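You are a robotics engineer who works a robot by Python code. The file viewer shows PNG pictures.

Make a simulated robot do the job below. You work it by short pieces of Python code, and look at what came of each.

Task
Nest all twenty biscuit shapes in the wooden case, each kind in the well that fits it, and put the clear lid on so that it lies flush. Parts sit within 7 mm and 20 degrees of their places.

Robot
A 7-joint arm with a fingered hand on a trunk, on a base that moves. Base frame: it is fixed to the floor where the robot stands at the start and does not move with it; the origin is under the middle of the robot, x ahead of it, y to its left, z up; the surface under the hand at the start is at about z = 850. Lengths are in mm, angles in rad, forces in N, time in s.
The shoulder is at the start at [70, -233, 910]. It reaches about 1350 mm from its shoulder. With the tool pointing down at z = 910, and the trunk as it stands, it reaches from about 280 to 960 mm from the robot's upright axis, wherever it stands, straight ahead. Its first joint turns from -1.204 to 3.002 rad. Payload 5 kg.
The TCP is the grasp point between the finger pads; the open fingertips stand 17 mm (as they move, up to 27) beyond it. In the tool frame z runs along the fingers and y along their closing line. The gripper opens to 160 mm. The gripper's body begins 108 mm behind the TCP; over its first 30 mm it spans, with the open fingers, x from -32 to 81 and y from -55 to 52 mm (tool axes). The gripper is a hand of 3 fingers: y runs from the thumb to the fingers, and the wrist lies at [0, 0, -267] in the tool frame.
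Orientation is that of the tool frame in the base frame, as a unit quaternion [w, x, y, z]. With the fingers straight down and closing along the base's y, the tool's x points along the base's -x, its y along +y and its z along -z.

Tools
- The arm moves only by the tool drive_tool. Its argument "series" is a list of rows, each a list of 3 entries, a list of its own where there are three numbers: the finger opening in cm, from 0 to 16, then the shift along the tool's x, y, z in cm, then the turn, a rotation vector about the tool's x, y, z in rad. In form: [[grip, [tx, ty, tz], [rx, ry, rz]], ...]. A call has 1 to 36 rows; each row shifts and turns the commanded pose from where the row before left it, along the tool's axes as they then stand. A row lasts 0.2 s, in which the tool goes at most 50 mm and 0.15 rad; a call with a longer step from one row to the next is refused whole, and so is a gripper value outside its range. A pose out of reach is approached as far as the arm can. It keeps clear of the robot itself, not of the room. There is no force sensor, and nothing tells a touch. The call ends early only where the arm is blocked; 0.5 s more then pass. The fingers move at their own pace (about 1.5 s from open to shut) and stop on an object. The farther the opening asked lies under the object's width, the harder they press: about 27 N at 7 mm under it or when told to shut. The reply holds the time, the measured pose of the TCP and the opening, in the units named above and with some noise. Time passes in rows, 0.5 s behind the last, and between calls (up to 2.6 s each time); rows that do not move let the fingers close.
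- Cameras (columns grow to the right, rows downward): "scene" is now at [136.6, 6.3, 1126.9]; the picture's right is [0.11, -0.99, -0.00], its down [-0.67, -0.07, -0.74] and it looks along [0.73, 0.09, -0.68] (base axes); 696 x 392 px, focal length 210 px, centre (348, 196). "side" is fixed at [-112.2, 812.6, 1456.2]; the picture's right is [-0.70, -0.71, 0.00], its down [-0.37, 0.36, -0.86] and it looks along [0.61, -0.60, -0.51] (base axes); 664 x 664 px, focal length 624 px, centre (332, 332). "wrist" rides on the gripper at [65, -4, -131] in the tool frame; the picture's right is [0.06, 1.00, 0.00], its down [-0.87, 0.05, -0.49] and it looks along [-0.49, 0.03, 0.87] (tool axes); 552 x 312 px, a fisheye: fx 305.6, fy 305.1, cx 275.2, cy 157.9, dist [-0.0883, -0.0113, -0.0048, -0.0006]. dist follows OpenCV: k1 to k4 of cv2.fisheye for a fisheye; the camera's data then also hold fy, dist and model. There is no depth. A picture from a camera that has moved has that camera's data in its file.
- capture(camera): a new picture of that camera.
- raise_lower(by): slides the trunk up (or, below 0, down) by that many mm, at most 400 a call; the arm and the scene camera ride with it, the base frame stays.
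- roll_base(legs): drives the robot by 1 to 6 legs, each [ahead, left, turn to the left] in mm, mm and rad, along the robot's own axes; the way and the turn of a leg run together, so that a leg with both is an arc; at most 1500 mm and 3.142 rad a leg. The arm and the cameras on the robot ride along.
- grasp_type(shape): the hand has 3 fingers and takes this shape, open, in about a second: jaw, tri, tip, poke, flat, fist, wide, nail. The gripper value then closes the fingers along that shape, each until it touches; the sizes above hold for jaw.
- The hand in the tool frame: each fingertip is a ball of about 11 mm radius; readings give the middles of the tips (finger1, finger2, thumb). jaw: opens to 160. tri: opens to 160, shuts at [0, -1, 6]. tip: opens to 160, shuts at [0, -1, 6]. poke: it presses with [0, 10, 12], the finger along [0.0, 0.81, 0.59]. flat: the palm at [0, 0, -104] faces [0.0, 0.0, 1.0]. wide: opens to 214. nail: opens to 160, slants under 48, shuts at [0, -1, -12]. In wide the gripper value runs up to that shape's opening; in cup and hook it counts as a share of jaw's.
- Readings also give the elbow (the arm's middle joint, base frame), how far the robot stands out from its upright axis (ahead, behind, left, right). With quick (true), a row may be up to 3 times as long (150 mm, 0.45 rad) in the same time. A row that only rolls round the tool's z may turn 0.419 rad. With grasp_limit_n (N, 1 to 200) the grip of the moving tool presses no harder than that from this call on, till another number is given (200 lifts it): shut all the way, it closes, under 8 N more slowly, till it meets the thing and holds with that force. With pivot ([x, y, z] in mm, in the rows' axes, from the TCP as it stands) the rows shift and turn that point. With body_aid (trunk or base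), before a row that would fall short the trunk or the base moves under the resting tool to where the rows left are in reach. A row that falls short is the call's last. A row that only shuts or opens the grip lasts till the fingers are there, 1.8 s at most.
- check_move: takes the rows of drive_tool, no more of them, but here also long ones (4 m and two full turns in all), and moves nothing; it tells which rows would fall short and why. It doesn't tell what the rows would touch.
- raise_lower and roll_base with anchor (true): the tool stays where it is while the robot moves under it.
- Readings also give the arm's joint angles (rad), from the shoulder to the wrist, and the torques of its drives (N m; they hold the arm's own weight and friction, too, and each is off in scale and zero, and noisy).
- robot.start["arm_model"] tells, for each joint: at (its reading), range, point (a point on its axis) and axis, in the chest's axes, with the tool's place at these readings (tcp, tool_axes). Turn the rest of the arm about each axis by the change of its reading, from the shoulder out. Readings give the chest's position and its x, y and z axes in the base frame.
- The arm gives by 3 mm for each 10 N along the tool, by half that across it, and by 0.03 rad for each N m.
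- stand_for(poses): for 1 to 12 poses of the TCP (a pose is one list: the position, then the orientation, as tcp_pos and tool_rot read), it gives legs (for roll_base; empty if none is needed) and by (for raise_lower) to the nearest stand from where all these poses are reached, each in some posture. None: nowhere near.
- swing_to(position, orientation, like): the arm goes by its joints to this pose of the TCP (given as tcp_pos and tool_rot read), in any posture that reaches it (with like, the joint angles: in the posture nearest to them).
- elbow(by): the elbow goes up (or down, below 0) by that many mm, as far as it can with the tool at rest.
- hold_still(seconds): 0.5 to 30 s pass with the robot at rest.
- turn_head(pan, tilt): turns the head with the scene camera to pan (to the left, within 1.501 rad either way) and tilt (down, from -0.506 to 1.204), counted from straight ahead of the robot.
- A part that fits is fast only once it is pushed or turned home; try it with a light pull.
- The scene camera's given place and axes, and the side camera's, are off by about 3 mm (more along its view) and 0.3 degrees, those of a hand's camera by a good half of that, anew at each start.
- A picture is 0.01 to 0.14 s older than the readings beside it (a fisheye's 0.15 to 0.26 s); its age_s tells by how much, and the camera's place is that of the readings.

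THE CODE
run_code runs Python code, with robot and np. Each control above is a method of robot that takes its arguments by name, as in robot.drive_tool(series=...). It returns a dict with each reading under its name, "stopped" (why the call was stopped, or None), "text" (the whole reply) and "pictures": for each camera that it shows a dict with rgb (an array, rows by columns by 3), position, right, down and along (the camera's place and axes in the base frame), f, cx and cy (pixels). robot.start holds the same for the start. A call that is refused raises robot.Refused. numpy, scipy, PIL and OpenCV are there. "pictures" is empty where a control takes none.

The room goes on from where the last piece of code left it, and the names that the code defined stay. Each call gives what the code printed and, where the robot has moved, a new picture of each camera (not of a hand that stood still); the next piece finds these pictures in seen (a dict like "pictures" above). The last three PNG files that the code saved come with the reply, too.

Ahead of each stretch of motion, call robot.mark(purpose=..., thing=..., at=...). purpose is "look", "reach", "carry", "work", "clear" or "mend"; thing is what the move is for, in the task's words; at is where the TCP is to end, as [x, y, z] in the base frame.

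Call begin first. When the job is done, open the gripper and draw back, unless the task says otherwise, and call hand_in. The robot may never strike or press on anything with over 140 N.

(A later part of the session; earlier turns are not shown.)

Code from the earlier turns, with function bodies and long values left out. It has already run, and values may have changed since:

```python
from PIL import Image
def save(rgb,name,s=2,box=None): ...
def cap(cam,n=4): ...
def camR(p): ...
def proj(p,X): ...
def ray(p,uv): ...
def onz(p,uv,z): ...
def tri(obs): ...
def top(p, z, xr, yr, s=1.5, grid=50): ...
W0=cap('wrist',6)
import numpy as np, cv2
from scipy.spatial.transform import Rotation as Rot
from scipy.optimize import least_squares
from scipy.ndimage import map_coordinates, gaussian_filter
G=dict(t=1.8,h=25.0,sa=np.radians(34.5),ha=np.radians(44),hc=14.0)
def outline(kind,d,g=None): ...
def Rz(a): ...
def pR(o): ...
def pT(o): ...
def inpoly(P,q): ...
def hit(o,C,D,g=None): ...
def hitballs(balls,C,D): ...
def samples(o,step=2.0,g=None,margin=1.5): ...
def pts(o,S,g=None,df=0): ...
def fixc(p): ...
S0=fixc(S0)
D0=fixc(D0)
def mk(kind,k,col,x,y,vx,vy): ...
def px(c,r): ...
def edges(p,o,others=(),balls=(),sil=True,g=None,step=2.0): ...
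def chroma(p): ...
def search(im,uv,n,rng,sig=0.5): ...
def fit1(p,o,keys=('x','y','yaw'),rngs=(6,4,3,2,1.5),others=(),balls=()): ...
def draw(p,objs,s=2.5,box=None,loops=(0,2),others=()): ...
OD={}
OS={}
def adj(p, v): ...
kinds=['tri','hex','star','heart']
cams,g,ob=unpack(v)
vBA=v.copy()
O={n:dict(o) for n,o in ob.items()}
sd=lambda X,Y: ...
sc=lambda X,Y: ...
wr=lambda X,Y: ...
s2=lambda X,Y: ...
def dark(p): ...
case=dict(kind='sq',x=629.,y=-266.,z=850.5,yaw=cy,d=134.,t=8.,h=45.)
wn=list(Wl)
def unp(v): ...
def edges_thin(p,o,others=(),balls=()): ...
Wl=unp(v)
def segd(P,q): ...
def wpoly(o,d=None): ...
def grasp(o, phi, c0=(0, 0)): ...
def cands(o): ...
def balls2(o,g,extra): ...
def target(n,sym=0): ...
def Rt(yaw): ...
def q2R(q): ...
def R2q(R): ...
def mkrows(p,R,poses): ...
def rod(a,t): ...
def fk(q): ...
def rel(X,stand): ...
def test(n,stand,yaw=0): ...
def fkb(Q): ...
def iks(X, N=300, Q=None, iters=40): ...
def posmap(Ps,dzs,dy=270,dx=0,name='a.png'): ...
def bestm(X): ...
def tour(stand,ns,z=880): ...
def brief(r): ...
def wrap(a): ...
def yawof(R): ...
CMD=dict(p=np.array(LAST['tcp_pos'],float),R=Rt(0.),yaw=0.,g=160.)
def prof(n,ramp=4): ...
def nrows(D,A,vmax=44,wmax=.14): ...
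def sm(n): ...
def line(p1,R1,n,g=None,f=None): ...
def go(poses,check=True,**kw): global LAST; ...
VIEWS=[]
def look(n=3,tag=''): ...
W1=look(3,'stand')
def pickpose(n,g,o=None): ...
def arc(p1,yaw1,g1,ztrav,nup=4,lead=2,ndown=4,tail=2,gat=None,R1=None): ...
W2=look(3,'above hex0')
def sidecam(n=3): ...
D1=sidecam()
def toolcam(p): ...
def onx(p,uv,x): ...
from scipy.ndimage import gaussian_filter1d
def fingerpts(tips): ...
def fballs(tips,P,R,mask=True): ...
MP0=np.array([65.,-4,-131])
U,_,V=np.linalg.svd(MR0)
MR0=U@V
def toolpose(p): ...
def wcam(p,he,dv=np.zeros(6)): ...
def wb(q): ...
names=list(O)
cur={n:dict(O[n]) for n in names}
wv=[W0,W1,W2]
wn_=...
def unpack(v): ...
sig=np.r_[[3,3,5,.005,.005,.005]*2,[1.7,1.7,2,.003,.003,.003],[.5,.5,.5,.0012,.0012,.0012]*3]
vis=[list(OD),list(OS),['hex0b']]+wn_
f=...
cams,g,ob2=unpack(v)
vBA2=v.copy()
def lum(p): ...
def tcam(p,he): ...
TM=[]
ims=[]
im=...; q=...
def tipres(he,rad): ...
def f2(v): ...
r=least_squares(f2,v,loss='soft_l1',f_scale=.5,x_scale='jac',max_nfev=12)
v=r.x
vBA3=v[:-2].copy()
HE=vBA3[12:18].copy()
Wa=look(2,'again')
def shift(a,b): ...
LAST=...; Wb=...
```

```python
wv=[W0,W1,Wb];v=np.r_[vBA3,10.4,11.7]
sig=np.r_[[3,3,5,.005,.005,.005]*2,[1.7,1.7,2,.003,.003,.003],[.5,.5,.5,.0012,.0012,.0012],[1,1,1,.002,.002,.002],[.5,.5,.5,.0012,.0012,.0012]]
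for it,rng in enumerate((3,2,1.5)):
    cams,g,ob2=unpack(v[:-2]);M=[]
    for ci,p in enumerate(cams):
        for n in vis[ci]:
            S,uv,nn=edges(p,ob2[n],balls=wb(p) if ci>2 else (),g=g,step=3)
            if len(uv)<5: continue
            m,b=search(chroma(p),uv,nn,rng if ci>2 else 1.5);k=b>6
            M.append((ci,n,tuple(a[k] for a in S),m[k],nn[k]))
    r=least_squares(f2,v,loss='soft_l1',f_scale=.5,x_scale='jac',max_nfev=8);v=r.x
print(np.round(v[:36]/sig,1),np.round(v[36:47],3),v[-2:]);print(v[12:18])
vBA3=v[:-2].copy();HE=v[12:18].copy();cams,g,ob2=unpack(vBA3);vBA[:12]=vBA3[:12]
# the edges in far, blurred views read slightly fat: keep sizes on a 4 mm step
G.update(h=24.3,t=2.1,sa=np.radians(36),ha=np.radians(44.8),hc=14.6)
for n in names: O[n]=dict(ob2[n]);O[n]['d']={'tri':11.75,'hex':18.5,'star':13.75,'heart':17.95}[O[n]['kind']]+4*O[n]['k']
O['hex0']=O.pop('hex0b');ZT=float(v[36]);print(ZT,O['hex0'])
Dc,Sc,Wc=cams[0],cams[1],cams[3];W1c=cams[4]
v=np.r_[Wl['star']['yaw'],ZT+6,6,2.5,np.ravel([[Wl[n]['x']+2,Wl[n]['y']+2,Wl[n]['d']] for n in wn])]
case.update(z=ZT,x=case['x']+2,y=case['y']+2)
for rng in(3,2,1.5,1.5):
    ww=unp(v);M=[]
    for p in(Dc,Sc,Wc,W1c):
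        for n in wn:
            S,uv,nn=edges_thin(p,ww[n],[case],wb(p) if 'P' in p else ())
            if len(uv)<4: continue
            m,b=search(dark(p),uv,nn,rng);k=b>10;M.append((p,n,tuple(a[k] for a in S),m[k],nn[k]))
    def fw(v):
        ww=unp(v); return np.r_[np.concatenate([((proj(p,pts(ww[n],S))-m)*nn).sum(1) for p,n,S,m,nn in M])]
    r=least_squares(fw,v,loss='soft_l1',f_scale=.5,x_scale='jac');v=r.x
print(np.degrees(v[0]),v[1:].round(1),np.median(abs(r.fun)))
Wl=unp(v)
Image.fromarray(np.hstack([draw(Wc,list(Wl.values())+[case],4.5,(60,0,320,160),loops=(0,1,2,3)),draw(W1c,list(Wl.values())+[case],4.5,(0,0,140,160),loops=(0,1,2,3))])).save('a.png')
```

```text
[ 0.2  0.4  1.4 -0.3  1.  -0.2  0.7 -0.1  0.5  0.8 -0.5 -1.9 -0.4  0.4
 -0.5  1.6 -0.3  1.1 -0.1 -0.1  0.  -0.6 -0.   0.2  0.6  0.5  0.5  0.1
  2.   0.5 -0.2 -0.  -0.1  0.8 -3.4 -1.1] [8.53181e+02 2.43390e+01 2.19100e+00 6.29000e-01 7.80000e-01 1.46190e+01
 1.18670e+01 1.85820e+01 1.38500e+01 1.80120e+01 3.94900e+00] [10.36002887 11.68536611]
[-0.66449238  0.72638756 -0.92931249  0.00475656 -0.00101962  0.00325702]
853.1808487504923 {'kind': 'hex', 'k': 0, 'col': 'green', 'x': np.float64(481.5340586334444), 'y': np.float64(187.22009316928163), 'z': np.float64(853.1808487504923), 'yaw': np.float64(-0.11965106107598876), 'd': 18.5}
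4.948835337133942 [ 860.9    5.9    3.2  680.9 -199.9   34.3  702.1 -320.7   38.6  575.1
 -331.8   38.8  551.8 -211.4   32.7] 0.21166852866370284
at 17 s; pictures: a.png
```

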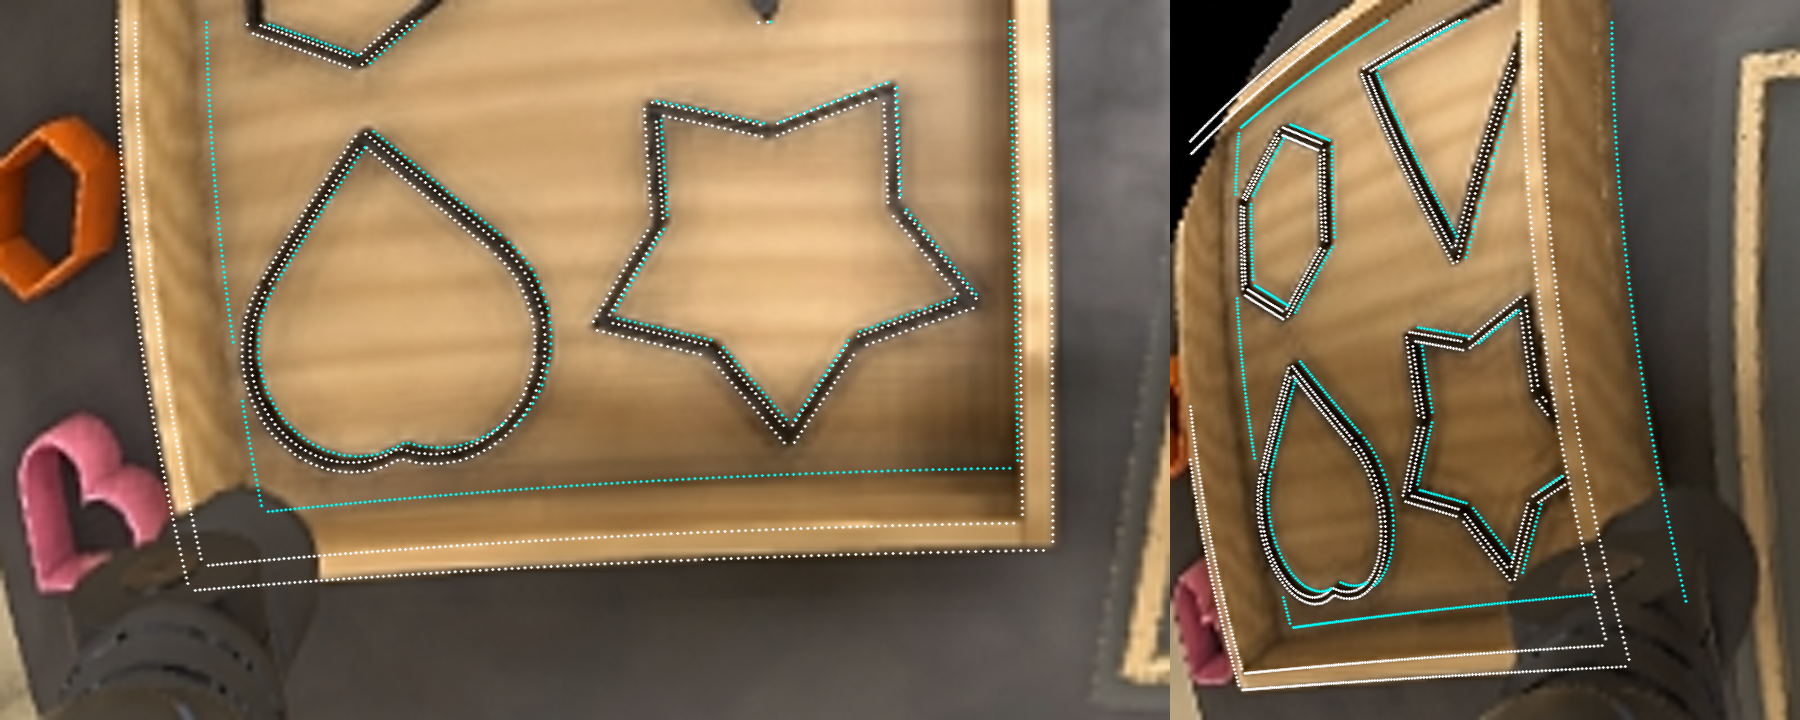

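```python
RF,RTH=10.4,11.7
def grasp(o,phi,c0=(0,0)):
    P=outline(o['kind'],o['d']-.1);u=np.array([np.cos(phi),np.sin(phi)]);w=np.array([-u[1],u[0]]);c0=np.array(c0,float);S=[]
    for sg,l,rr in((1,15,RF),(1,-15,RF),(-1,0,RTH)):
        s=90.
        while True:
            d=segd(P,c0+w*l+sg*u*s)-rr
            if d<.02 or s<0: break
            s-=d
        S.append(s-rr)
    sf=(S[0]+S[1])/2;mid=c0+u*(sf-S[2])/2
    return dict(phi=phi,c=mid,gap=sf+S[2],u=u,w=w)
def cands(o):
    k=o['kind'];out=[]
    if k=='hex': out=[('flat',grasp(o,np.pi/6+i*np.pi/3)) for i in range(6)]
    if k=='tri': out=[('v',grasp(o,i*2*np.pi/3)) for i in range(3)]+[('tv',grasp(o,np.pi+i*2*np.pi/3)) for i in range(3)]
    if k=='star': out=[('v',grasp(o,i*2*np.pi/5)) for i in range(5)]
    if k=='heart': out=[('v',grasp(o,0)),('A',grasp(o,-np.pi/4,(-6,14.6))),('B',grasp(o,np.pi/4,(-6,-14.6)))]
    return out
def tipsat(gap): return [[15,gap/2+RF,6.2],[-15,gap/2+RF,6.2],[0,-gap/2-RTH,5.3]]
def ringdist(o,X):
    # distance of points X from the ring's wall (as a prism)
    Pm=wpoly(o,o['d']-o.get('t',G['t'])/2);A=Pm;E=np.roll(Pm,-1,0)-Pm;q=X[:,None,:2]
    t=np.clip(((q-A)*E).sum(2)/(E*E).sum(1),0,1);dh=np.linalg.norm(A+t[...,None]*E-q,axis=2).min(1)-o.get('t',G['t'])/2
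    dz=np.maximum(0,X[:,2]-o['z']-o.get('h',G['h']));return np.hypot(np.maximum(dh,0),dz)
def clear(P,R,gap,obs):
    B=fballs(tipsat(gap),np.array(P),R,mask=False);X=np.array([b for b,r in B]);rr=np.array([r for b,r in B])
    return min([(ringdist(o,X)-rr).min() for o in obs]+[99])
GH=24.5  # TCP over the shape's underside
ZF=860.0
def target(n):
    o=O[n];w=Wl[o['kind']];return {**o,'x':w['x'],'y':w['y'],'yaw':w['yaw'],'z':ZF,'rx':0,'ry':0}
def gpose(o,g):
    c=Rz(o['yaw'])[:2,:2]@g['c']+[o['x'],o['y']];return np.r_[c,o['z']+GH],wrap(o['yaw']+g['phi']-np.pi/2)
case.update(x=630.3,y=-264.5,z=ZT)
PLACED=[]
def options(n):
    o=O[n];t=target(n);oth=[q for m,q in O.items() if m!=n]+[case];pk=[];pl=[]
    for nm,g in cands(o):
        P,y=gpose(o,g);pk.append((nm,g,y,clear(P,Rt(y),g['gap']+14,oth)))
        P,y=gpose(t,g);pl.append((nm,g,y,clear(P,Rt(y),g['gap']+5,[case]),clear(P,Rt(y),g['gap']+5,[target(k+'4') for k in kinds if k!=o['kind']])))
    return pk,pl
for n in sorted(O):
    pk,pl=options(n)
    print(n,' pick:',' '.join(f"{a[0]}@{np.degrees(a[2]):.0f}({a[3]:.0f})" for a in pk));print('       place:',' '.join(f"{a[0]}@{np.degrees(a[2]):.0f}({a[3]:.1f},{a[4]:.0f})" for a in pl))
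```

```text
heart0  pick: v@-134(13) A@-179(-8) B@-89(17)
       place: v@95(-0.4,26) A@50(7.0,32) B@140(7.0,32)
heart1  pick: v@64(54) A@19(26) B@109(61)
       place: v@95(-2.3,23) A@50(5.5,31) B@140(5.5,31)
heart2  pick: v@56(57) A@11(76) B@101(45)
       place: v@95(-4.8,20) A@50(3.9,31) B@140(3.7,31)
heart3  pick: v@-49(49) A@-94(11) B@-4(19)
       place: v@95(-7.4,17) A@50(1.9,30) B@140(2.0,30)
heart4  pick: v@34(82) A@-11(56) B@79(99)
       place: v@95(-9.7,15) A@50(-0.1,29) B@140(0.5,29)
hex0  pick: flat@-67(18) flat@-7(20) flat@53(50) flat@113(33) flat@173(36) flat@-127(57)
       place: flat@-55(11.2,13) flat@5(3.6,23) flat@65(0.5,26) flat@125(0.6,29) flat@-175(-1.0,34) flat@-115(11.0,13)
hex1  pick: flat@-86(2) flat@-26(10) flat@34(18) flat@94(10) flat@154(24) flat@-146(22)
       place: flat@-55(9.9,13) flat@5(1.5,20) flat@65(-1.8,25) flat@125(-1.6,28) flat@-175(-3.5,33) flat@-115(9.7,13)
hex2  pick: flat@111(26) flat@171(-5) flat@-129(10) flat@-69(14) flat@-9(-12) flat@51(-3)
       place: flat@-55(7.9,12) flat@5(-0.5,19) flat@65(-3.4,24) flat@125(-3.3,27) flat@-175(-5.5,31) flat@-115(7.7,12)
hex3  pick: flat@-144(28) flat@-84(47) flat@-24(23) flat@36(34) flat@96(62) flat@156(30)
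       place: flat@-55(6.0,11) flat@5(-2.3,17) flat@65(-5.8,23) flat@125(-5.6,26) flat@-175(-8.3,29) flat@-115(5.7,11)
hex4  pick: flat@-42(31) flat@18(11) flat@78(36) flat@138(16) flat@-162(5) flat@-102(48)
       place: flat@-55(4.1,10) flat@5(-5.2,15) flat@65(-7.8,22) flat@125(-7.7,25) flat@-175(-10.2,27) flat@-115(3.9,10)
star0  pick: v@-92(37) v@-20(18) v@52(36) v@124(32) v@-164(11)
       place: v@-85(10.1,22) v@-13(4.1,29) v@59(13.6,23) v@131(18.5,23) v@-157(8.2,18)
star1  pick: v@-76(5) v@-4(49) v@68(12) v@140(24) v@-148(18)
       place: v@-85(6.4,20) v@-13(-0.0,27) v@59(11.1,21) v@131(17.6,21) v@-157(7.1,14)
star2  pick: v@-126(21) v@-54(35) v@18(33) v@90(8) v@162(48)
       place: v@-85(2.1,18) v@-13(-3.7,26) v@59(8.5,20) v@131(16.5,20) v@-157(5.6,10)
star3  pick: v@-101(21) v@-29(41) v@43(30) v@115(11) v@-173(59)
       place: v@-85(-1.9,16) v@-13(-8.0,25) v@59(6.3,19) v@131(15.2,19) v@-157(3.8,7)
star4  pick: v@-162(37) v@-90(16) v@-18(40) v@54(31) v@126(34)
       place: v@-85(-6.6,14) v@-13(-10.6,23) v@59(3.6,18) v@131(13.6,18) v@-157(2.1,4)
tri0  pick: v@72(4) v@-168(22) v@-48(15) tv@-108(1) tv@12(42) tv@132(28)
       place: v@-85(-3.5,36) v@35(3.7,39) v@155(3.9,31) tv@95(-6.4,34) tv@-145(8.4,31) tv@-25(6.4,37)
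tri1  pick: v@-95(-12) v@25(23) v@145(21) tv@85(-12) tv@-155(12) tv@-35(6)
       place: v@-85(-4.6,31) v@35(0.8,38) v@155(1.1,27) tv@95(-7.1,30) tv@-145(4.1,29) tv@-25(5.2,34)
tri2  pick: v@91(20) v@-149(18) v@-29(27) tv@-89(13) tv@31(29) tv@151(24)
       place: v@-85(-5.3,26) v@35(-2.1,37) v@155(-1.2,23) tv@95(-9.2,25) tv@-145(-0.1,28) tv@-25(4.2,32)
tri3  pick: v@-162(33) v@-42(42) v@78(22) tv@18(32) tv@138(55) tv@-102(22)
       place: v@-85(-7.6,21) v@35(-6.4,36) v@155(-3.8,20) tv@95(-10.1,19) tv@-145(-5.1,27) tv@-25(2.8,29)
tri4  pick: v@-106(52) v@14(11) v@134(33) tv@74(48) tv@-166(2) tv@-46(25)
       place: v@-85(-9.4,17) v@35(-10.7,35) v@155(-6.6,17) tv@95(-10.8,13) tv@-145(-9.9,26) tv@-25(1.4,27)
at 17 s; pictures: none, as the robot has not moved
```

```python
NAME={'hex':'hexagon','tri':'triangle','star':'star','heart':'heart'}
def nm(n): o=O[n];return f"{o['col']} {NAME[o['kind']]} biscuit shape"
def look(n=3,tag='',wait=True):
    global LAST
    if wait: LAST=robot.hold_still(seconds=0.5)
    p=cap('wrist',n);p['tips']=np.array(LAST['fingertips']);p['cmd']=dict(CMD);p['last']={k:v for k,v in LAST.items() if k not in('pictures','text')};p['tag']=tag;chroma(p)
    p['tp']=toolpose(p);p['objs']={m:dict(o) for m,o in O.items()};VIEWS.append(p);return wcam(p,HE)
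def fitp(p,o,keys=('x','y','yaw','z'),rngs=(6,4,3,2,1.5),others=(),prior={}):
    o=dict(o);B=wb(p)
    for rng in rngs:
        S,uv,n=edges(p,o,others,B,step=1.5)
        if len(uv)<8: return o,None
        m,b=search(chroma(p),uv,n,rng);w=(b>4)*1.
        def f(v):
            oo={**o,**dict(zip(keys,v))}
            return np.r_[w*((proj(p,pts(oo,S))-m)*n).sum(1),[(oo[k]-a)/s for k,(a,s) in prior.items()]]
        r=least_squares(f,[o.get(k,0) for k in keys],loss='soft_l1',f_scale=.4,x_scale=[.02 if k in('yaw','rx','ry') else 1 for k in keys])
        o.update(zip(keys,r.x))
    return o,(int(w.sum()),len(w),round(float(np.median(abs(r.fun))),2))
def fmt(o): return f"({o['x']:.1f},{o['y']:.1f},{o['z']:.1f}) yaw {np.degrees(o['yaw']):.1f} tilt {np.degrees(o.get('rx',0)):.1f},{np.degrees(o.get('ry',0)):.1f}"
q=wcam(Wb,HE);a,e=fitp(q,O['hex0'],prior={'z':(ZT,1.)});print(fmt(a),e,q['P'])
n='hex0';g=cands(a)[1][1];P,yw=gpose(a,g);print(P,np.degrees(yw),g['gap'])
robot.mark(purpose='reach',thing=nm(n),at=P.tolist())
Pc=CMD['p']+P-q['P']
ps=arc(Pc,yw,g['gap']+16,925,lead=0,tail=3,ndown=5)
print([p[1].round(0).tolist() for p in ps])
go(ps)
q=look(2,'at hex0');a,e=fitp(q,a,prior={'z':(ZT,1.)});print(fmt(a),e,q['P'],gpose(a,g))
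Image.fromarray(draw(q,[a],3,loops=(0,1,2,3))).save('a.png')
```

```text
(481.1,187.4,853.5) yaw -6.6 tilt 0.0,0.0 (85, 90, 0.2) [439.8999987  239.30614177 926.97315376]
[481.05456856 186.87547974 877.98438901] -6.626051162443348 35.84081656155669
[[444.0, 235.0, 925.0], [454.0, 222.0, 925.0], [470.0, 202.0, 925.0], [480.0, 189.0, 920.0], [482.0, 186.0, 908.0], [482.0, 186.0, 893.0], [482.0, 186.0, 881.0], [482.0, 186.0, 876.0]]
t=18.7 rows=8 cmd=[482.5 185.6 876. ] yaw=-6.6 err=[-0.8  1.8  2.1] [-0.09  0.35  0.09] gap=52.2 tips=[[15.2, 35.9, 5.6], [-14.8, 35.7, 6.0], [0.5, -37.3, 4.5]] q=[1.515, 0.435, -2.176, 2.073, -1.028, -0.335, 1.674] stop=None
(482.7,187.2,853.3) yaw -7.2 tilt 0.0,0.0 (111, 130, 0.2) [481.84547392 187.01981027 878.04124443] (array([482.66489156, 186.76173293, 877.75145015]), np.float64(-0.12512013126001476))
at 19 s; pictures: scene, wrist, side, a.png
```

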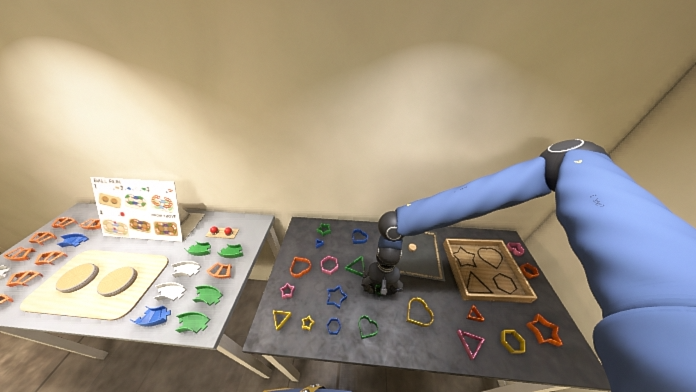

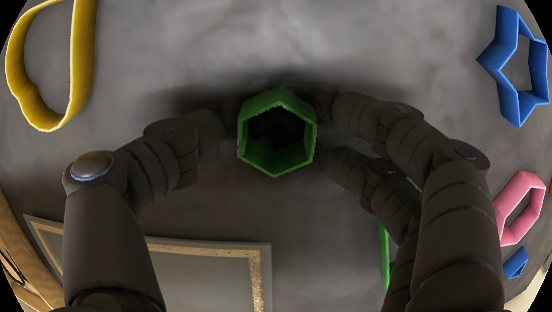

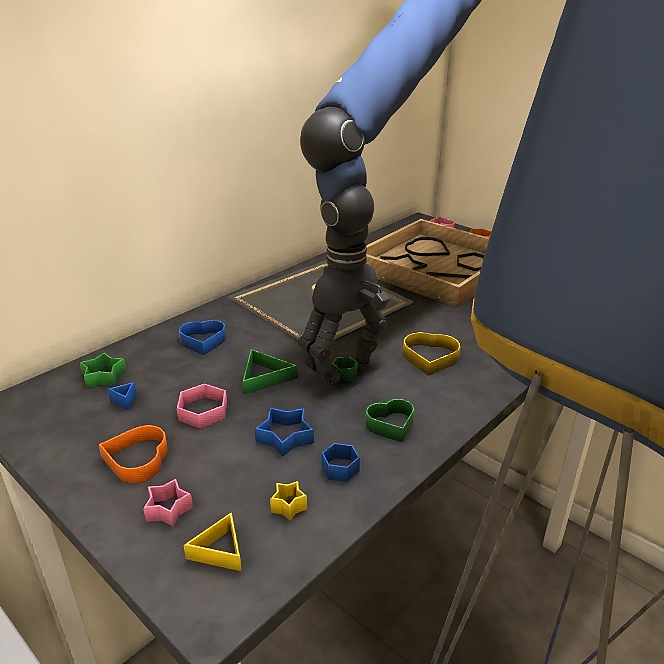

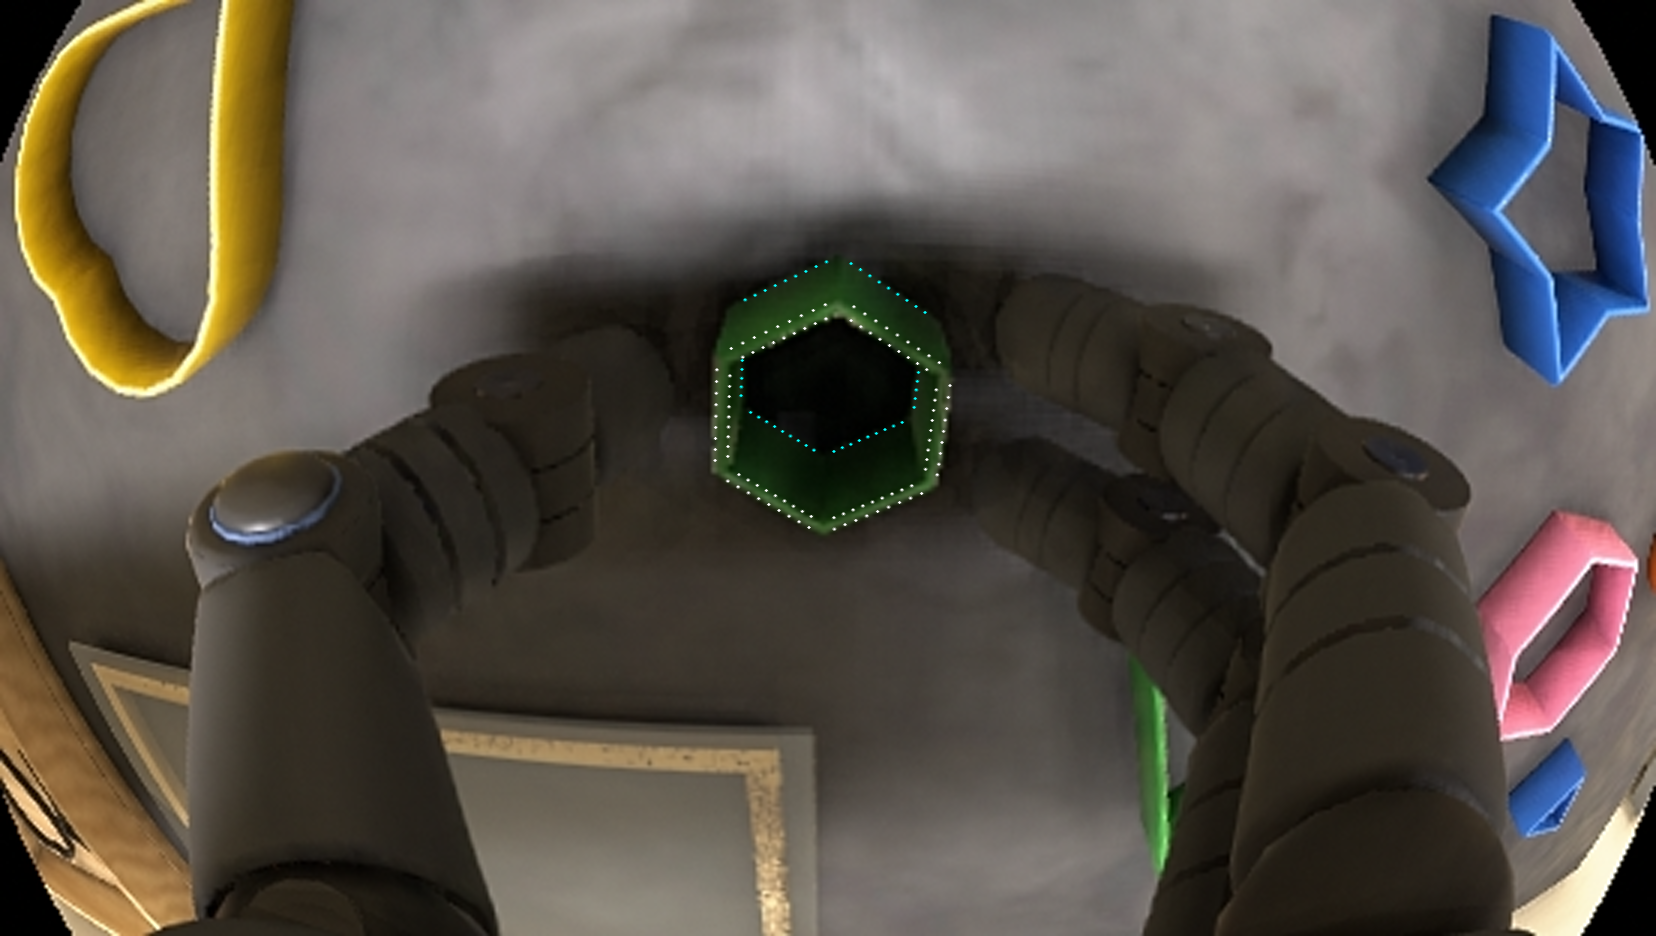

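```python
O[n]=a
def off(): return np.array(LAST['tcp_pos'])-CMD['p']
r=go([(g['gap']-8,CMD['p'],CMD['R'])],check=False)
assert r['finger_gap']>g['gap']-5
t=target(n);pk,pl=options(n);g2=pl[0][1];P2,y2=gpose(t,g2);print(P2,np.degrees(y2))
robot.mark(purpose='carry',thing=nm(n),at=P2.tolist())
go(arc(P2+[0,0,36]-off(),y2,CMD['g'],ZT+GH+72,ndown=4,tail=1))
q=look(3,'hover hex0')
def heldguess(q,n,g):
    o=O[n];yaw=yawof(q['R'])+np.pi/2-g['phi'];c=q['P'][:2]-Rz(yaw)[:2,:2]@g['c']
    return {**o,'x':c[0],'y':c[1],'z':q['P'][2]-GH,'yaw':yaw,'rx':0.,'ry':0.}
h=heldguess(q,n,g2);print(fmt(h))
Image.fromarray(draw(q,[h]+list(Wl.values())+[case],3.3,loops=(0,1,2,3))).save('a.png')
```

```text
t=20.3 rows=1 cmd=[482.5 185.6 876. ] yaw=-6.6 err=[-1.   1.8  2. ] [-0.1   0.24  0.2 ] gap=33.3 tips=[[15.2, 24.9, 5.6], [-15.0, 28.1, 6.6], [0.2, -26.0, 4.2]] q=[1.513, 0.435, -2.178, 2.073, -1.026, -0.335, 1.674] stop=None
[ 574.7532543  -332.06952474  884.5       ] -55.05116466286608
t=25.0 rows=19 cmd=[ 575.7 -333.8  918.5] yaw=-55.1 err=[-1.4  1.4  0.7] [-0.31 -0.1  -0.13] gap=32.7 tips=[[15.2, 24.9, 5.6], [-15.0, 28.1, 6.6], [0.2, -26.0, 4.2]] q=[1.571, 1.241, -2.08, 1.74, -1.068, -0.093, 1.44] stop=None
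(574.5,-332.2,895.1) yaw 4.9 tilt 0.0,0.0
at 26 s; pictures: scene, wrist, side, a.png
```

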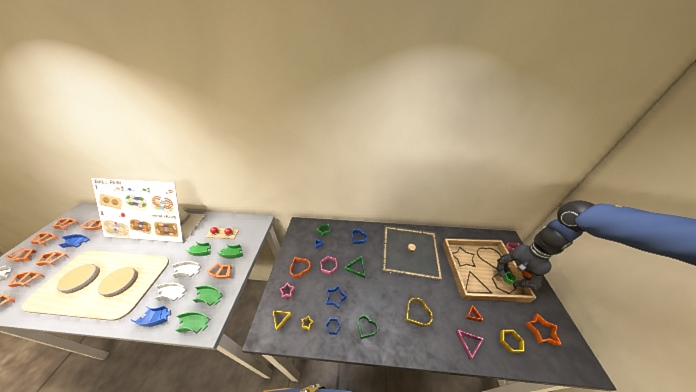

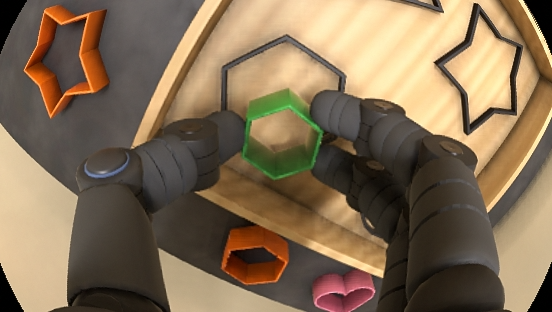

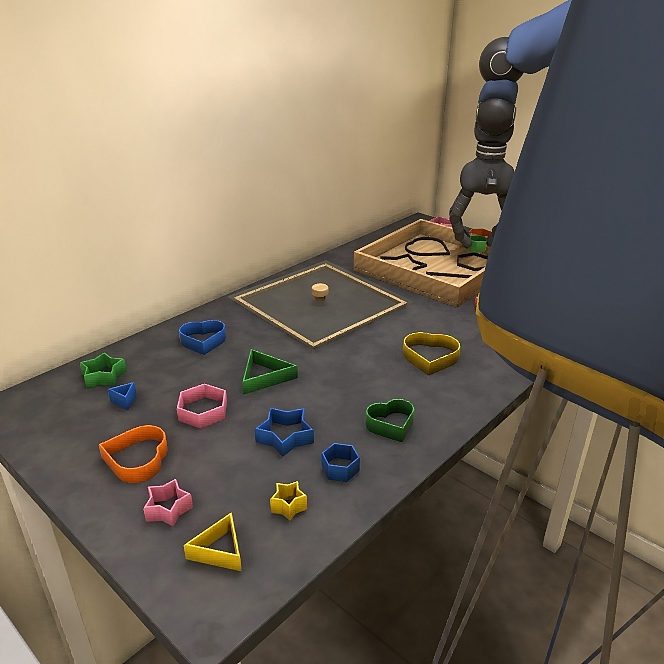

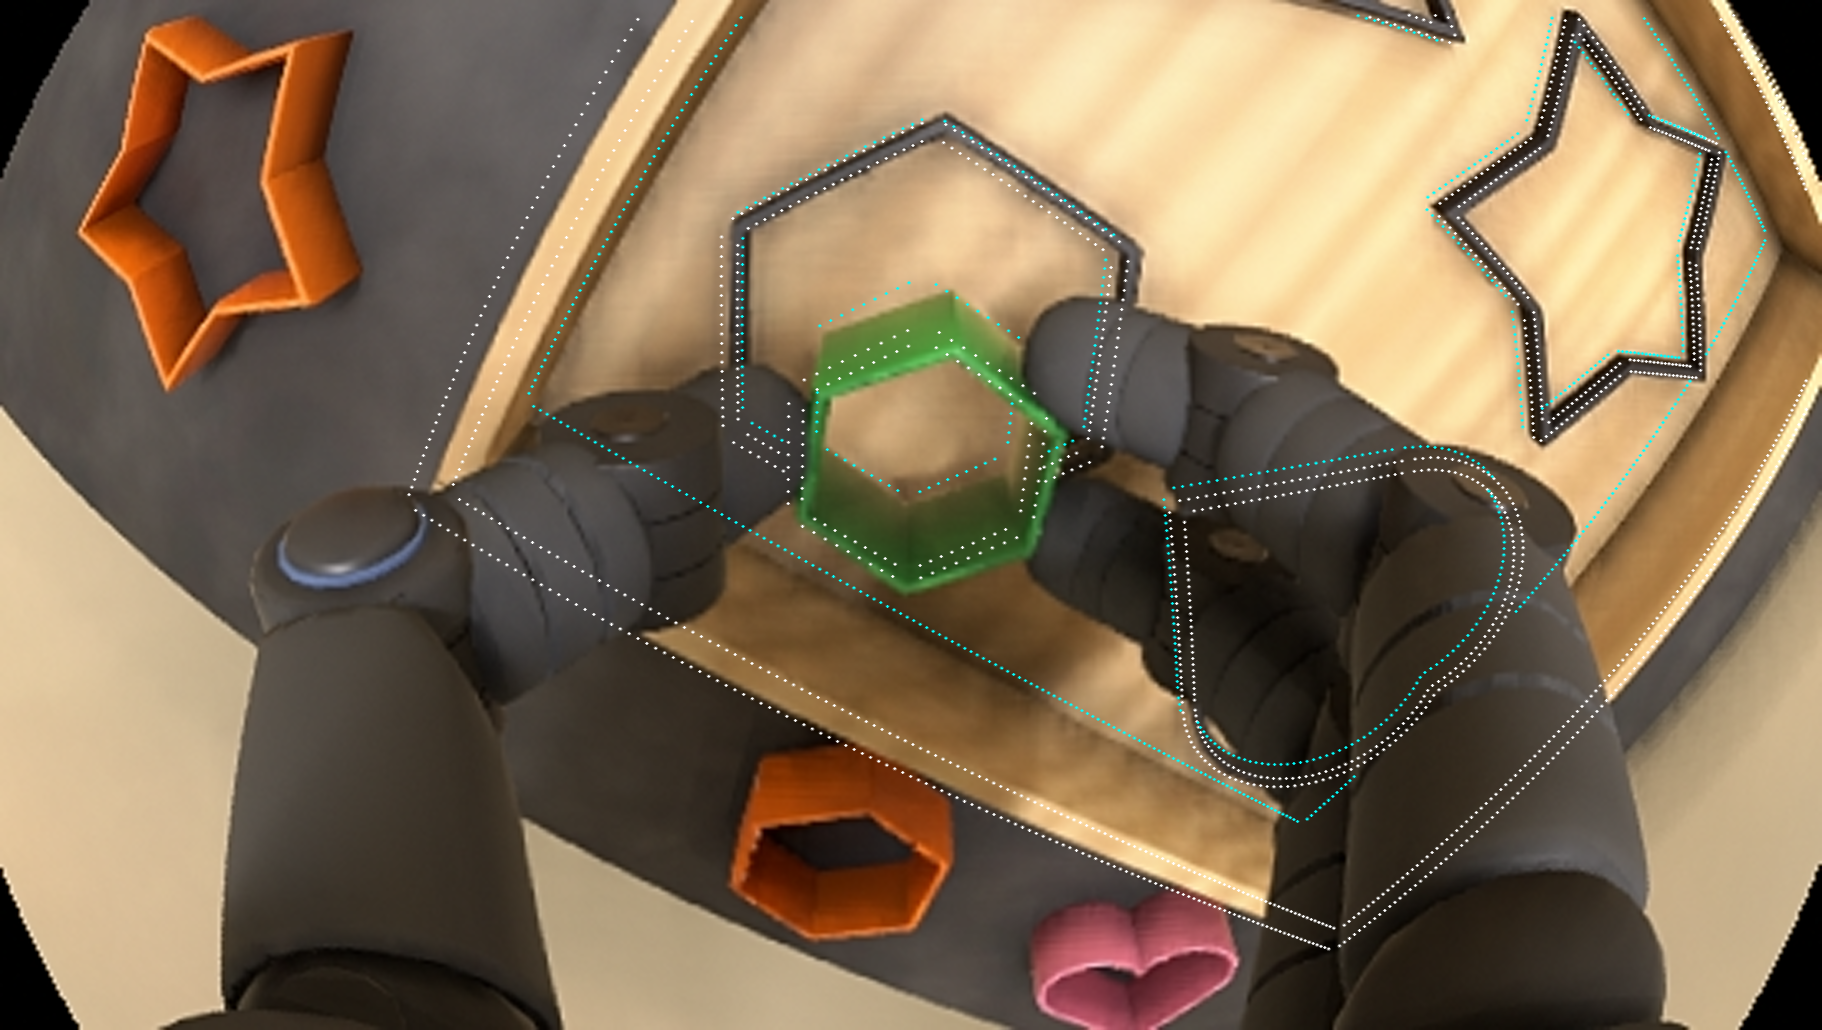

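```python
def score(p,col):
    k='sc_'+col
    if k not in p:
        im=np.asarray(p['rgb'],float);r,g,b=np.moveaxis(im/(im.sum(2,keepdims=True)+25),2,0)
        s={'green':g-np.maximum(r,b)+.02,'blue':b-np.maximum(r,g)-.02,'pink':np.minimum(b-g+.02,r-g-.04),'orange':np.minimum(r-1.55*g,(g-1.5*b)),'yellow':np.minimum(np.minimum(g-1.9*b,1.5*g-r),r-g+.03)}[col]
        p[k]=np.clip(s,-.05,.05)*1000
    return p[k]
def searchrgb(im,uv,n,rng,sig=.45):
    s=np.arange(-rng-1.5,rng+1.51,0.25);Q=uv[:,None]+s[None,:,None]*n[:,None]
    gr=np.sqrt(sum(gaussian_filter1d(map_coordinates(im[...,c],[Q[...,1],Q[...,0]],order=1,mode='nearest'),sig*4,axis=1,order=1,mode='nearest')**2 for c in range(3)))*4
    pk=np.zeros_like(gr,bool);pk[:,1:-1]=(gr[:,1:-1]>=gr[:,:-2])&(gr[:,1:-1]>gr[:,2:]);pk&=abs(s)<=rng
    w=np.where(pk,np.sqrt(gr)*np.exp(-.5*(s/(rng*.8))**2),-1);i=np.clip(w.argmax(1),1,len(s)-2);r=np.arange(len(i))
    a,b,c=gr[r,i-1],gr[r,i],gr[r,i+1]
    off=s[i]+np.clip(0.5*(a-c)/(a-2*b+c-1e-9),-1,1)*.25
    return uv+off[:,None]*n,np.where(w.max(1)>0,b,0)
def solve(p,o,keys,S,m,n,w,prior):
    def f(v):
        oo={**o,**dict(zip(keys,v))}
        return np.r_[w*((proj(p,pts(oo,S))-m)*n).sum(1),[(oo[k]-a)/s for k,(a,s) in prior.items() if k in keys]]
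    r=least_squares(f,[o.get(k,0) for k in keys],loss='soft_l1',f_scale=.4,x_scale=[.02 if k in('yaw','rx','ry') else 1 for k in keys])
    return {**o,**dict(zip(keys,r.x))},r.fun[:len(w)]
def coarse(p,o,keys=('x','y','yaw'),rngs=(10,6,4,3),others=(),prior={}):
    B=wb(p)
    for rng in rngs:
        S,uv,n=edges(p,o,others,B,step=2)
        if len(uv)<8: return o,0
        m,b=search(score(p,o['col']),uv,n,rng,.7);w=(b>6)*1.
        o,res=solve(p,o,keys,S,m,n,w,prior)
    return o,float(((abs(res)<1.2)&(w>0)).mean())
def fine(p,o,keys=('x','y','yaw','z','rx','ry'),rngs=(2,1.5,1.2,1.2),others=(),prior={},loops=(0,1,2,3)):
    B=wb(p)
    for rng in rngs:
        S,uv,n=edges(p,o,others,B,sil=False,step=1.2)
        if len(uv)<8: return o,None
        m,b=searchrgb(p['rgb'],uv,n,rng);w=np.clip((b-3)/10,0,1)*np.isin(S[2],loops)
        o,res=solve(p,o,keys,S,m,n,w,prior)
    k=w>.3
    return o,(int(k.sum()),len(w),round(float(np.median(abs(res[k]/w[k]))),2))
def fitheld(q,h):
    c=[coarse(q,{**h,'yaw':h['yaw']+np.radians(d)}) for d in(0,-8,8)];c.sort(key=lambda a:-a[1]);a=c[0][0]
    pr={'z':(h['z'],2.),'rx':(0,.05),'ry':(0,.05)}
    a,s=coarse(q,a,('x','y','yaw','z','rx','ry'),(3,2),prior=pr)
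    b,e=fine(q,a,prior=pr);print('held coarse',fmt(a),round(s,2),'\nheld fine  ',fmt(b),e);return b
h=fitheld(q,h)
b,e=fine(q,{**h,'t':2.1,'h':24.3},('x','y','yaw','z','rx','ry','t','h'));print(fmt(b),b['t'],b['h'],e)
Image.fromarray(draw(q,[h],10,(220,70,350,200),loops=(0,1,2,3))).save('a.png')
for m in('star4','hex2','heart0'):
    a,s=coarse(q,O[m],('x','y','yaw','z'),(5,3,2),others=[case]);print(m,fmt(O[m]),fmt(a),s)
```

```text
held coarse (577.3,-332.8,896.2) yaw -1.7 tilt 0.2,0.7 0.92 
held fine   (577.1,-332.3,896.2) yaw -1.4 tilt 0.9,0.8 (182, 189, 0.35)
(577.0,-332.0,896.5) yaw -1.3 tilt 2.1,1.4 1.7083732478152371 23.600719777016852 (179, 184, 0.21)
star4 (409.1,-394.6,853.2) yaw -72.4 tilt 0.0,0.0 (410.6,-397.6,850.7) yaw -71.8 tilt 0.0,0.0 0.8647342995169082
hex2 (646.0,-459.9,853.2) yaw 170.8 tilt 0.0,0.0 (642.1,-449.6,861.4) yaw 171.0 tilt 0.0,0.0 0.65
heart0 (760.5,-453.6,853.2) yaw -43.8 tilt 0.0,0.0 (748.4,-441.6,863.1) yaw -42.3 tilt 0.0,0.0 0.8205128205128205
at 26 s; pictures: a.png
```

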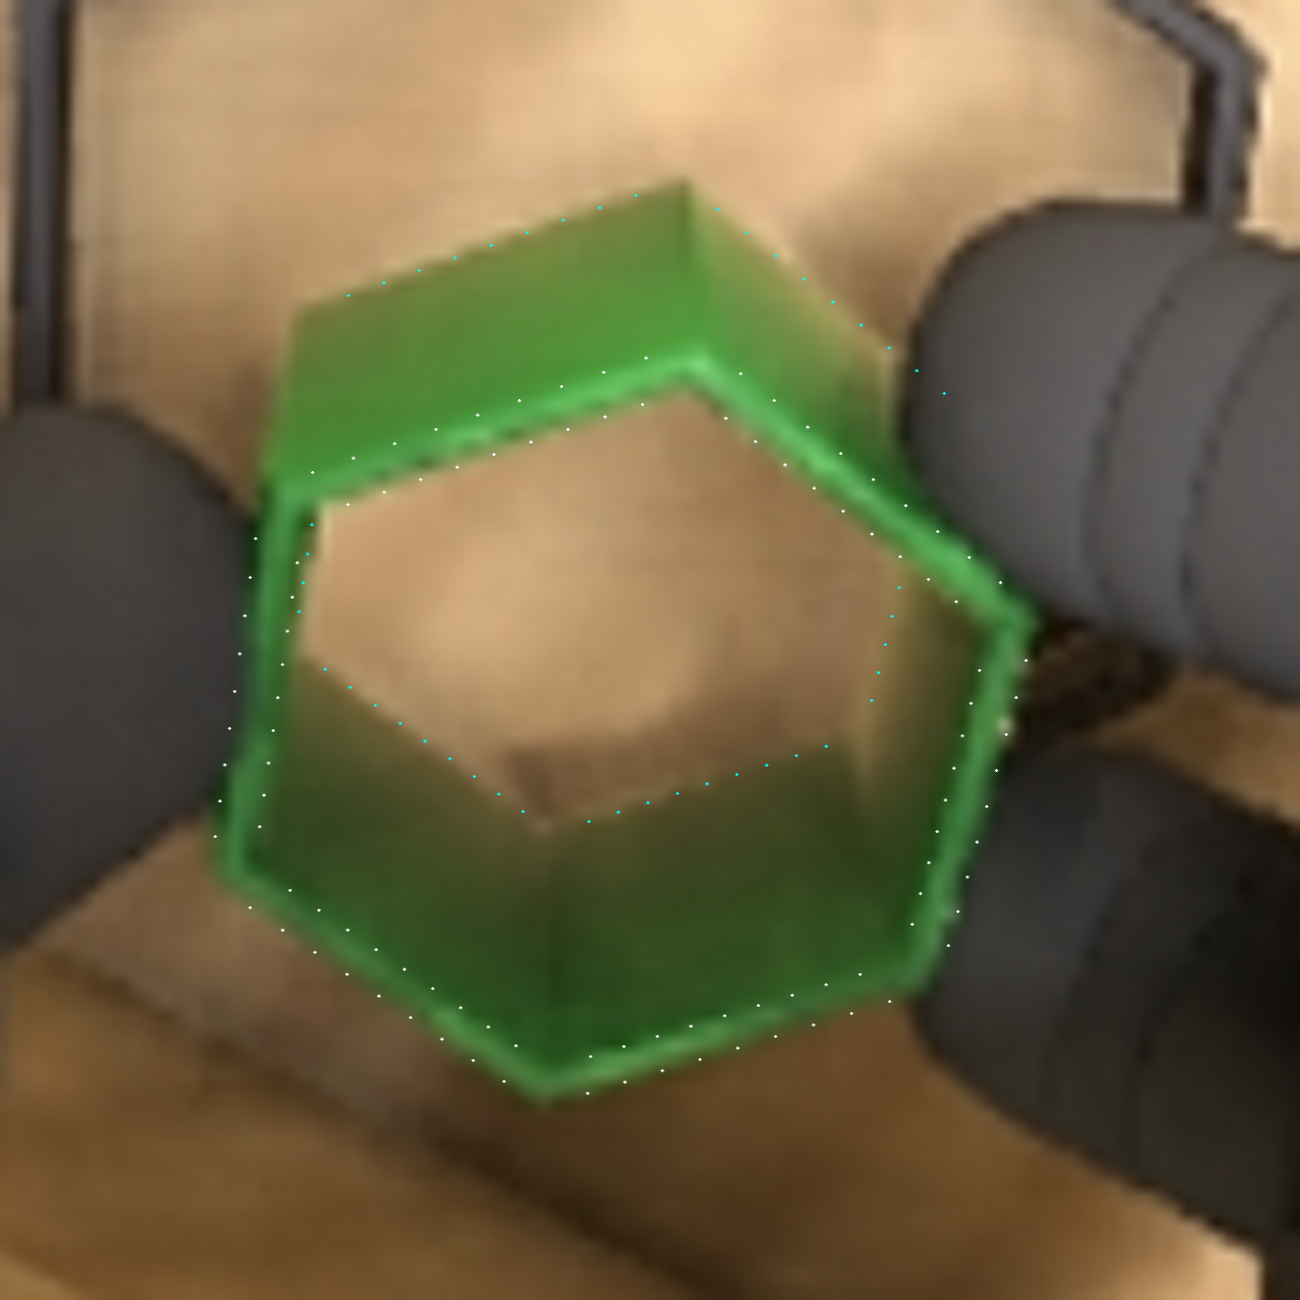

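```python
G.update(t=1.65,h=24.0)
D00={'tri':11.55,'hex':18.3,'star':13.55,'heart':17.75}
for m in O: O[m]['d']=D00[O[m]['kind']]+4*O[m]['k']
h['d']=O[n]['d']
H0=VIEWS[-1]
cv_=[W0,W1,H0]
def unc(v):
    cs=dict(kind='sq',x=v[0],y=v[1],yaw=v[2],d=v[3],t=v[4],z=v[5]-v[6],h=v[6]+v[7])   # v5 floor z, v6 floor thickness, v7 wall over floor
    ww={m:{**Wl[m],'x':v[10+3*i],'y':v[11+3*i],'d':v[12+3*i],'yaw':v[2]+(np.pi if m=='heart' else 0),'z':v[5],'h':v[8],'t':v[9]} for i,m in enumerate(wn)}
    cams=[adj(Dc,v[22:28]),adj(Sc,v[28:34])]+[wcam(p,HE,v[34+6*i:40+6*i]) for i,p in enumerate(cv_)]
    return cs,ww,cams
v=np.r_[632,-265,np.radians(4.9),132.5,8,860,6.5,36,6,2.2,np.ravel([[Wl[m]['x'],Wl[m]['y'],Wl[m]['d']-.5] for m in wn]),np.zeros(30)]
sg=np.r_[[2,2,2,.002,.002,.002]*2,[1.5,1.5,1.5,.003,.003,.003]*2,[.4,.4,.4,.002,.002,.002]]
for rng in(7,5,3,2,1.5,1.5):
    cs,ww,cams=unc(v);M=[]
    for ci,p in enumerate(cams):
        B=wb(p) if ci>1 else ();oth=[h] if ci==4 else []
        for m_ in wn:
            S,uv,nn=edges_thin(p,ww[m_],[cs]+oth,B)
            if len(uv)<4: continue
            m,b=search(dark(p),uv,nn,min(rng,5) if ci==4 else 1.5);k=b>10;M.append((ci,m_,tuple(a[k] for a in S),m[k],nn[k],1. if ci==4 else .5))
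        S,uv,nn=edges(p,cs,oth,B,sil=False,step=4);k=S[2]<3;S=tuple(a[k] for a in S);uv=uv[k];nn=nn[k]
        m,b=searchrgb(p['rgb'],uv,nn,rng if ci==4 else 1.5);k=b>8;M.append((ci,'case',tuple(a[k] for a in S),m[k],nn[k],1. if ci==4 else .5))
    def fw(v):
        cs,ww,cams=unc(v);ww['case']=cs
        return np.r_[np.concatenate([w*((proj(cams[ci],pts(ww[m_],S))-m)*nn).sum(1) for ci,m_,S,m,nn,w in M]),v[22:]/sg*.5]
    r=least_squares(fw,v,loss='soft_l1',f_scale=.5,x_scale='jac',max_nfev=10);v=r.x
print(v[:22].round(2),np.degrees(v[2]),(v[22:]/sg).round(1),np.median(abs(r.fun)))
cs,ww,cams=unc(v)
Image.fromarray(draw(cams[4],list(ww.values())+[cs],3.5,loops=(0,1,2,3),others=[h])).save('a.png')
Image.fromarray(draw(cams[0],list(ww.values())+[cs],9,(345,210,530,315),loops=(0,1,2,3))).save('b.png')
Image.fromarray(draw(cams[2],list(ww.values())+[cs],6,(60,0,320,140),loops=(0,1,2,3))).save('c.png')
```

```text
[ 6.3293e+02 -2.6332e+02  9.0000e-02  1.3255e+02  7.8600e+00  8.6226e+02
  9.4400e+00  3.6050e+01  6.2000e+00  3.1700e+00  6.8258e+02 -1.9910e+02
  3.4110e+01  7.0359e+02 -3.1944e+02  3.8450e+01  5.7662e+02 -3.3026e+02
  3.9040e+01  5.5342e+02 -2.1009e+02  3.2010e+01] 4.87513963089059 [-0.1 -0.6  0.   0.1 -0.5 -0.2  0.5 -0.6  0.1  1.4 -0.6  0.1  1.3 -0.1
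  0.1  0.6  0.1  0.2  1.   0.2  0.1  0.4 -0.7 -0.1 -0.7  0.1 -0.2 -0.3
 -1.8 -0. ] 0.07251951709823984
at 26 s; pictures: a.png, b.png, c.png
```

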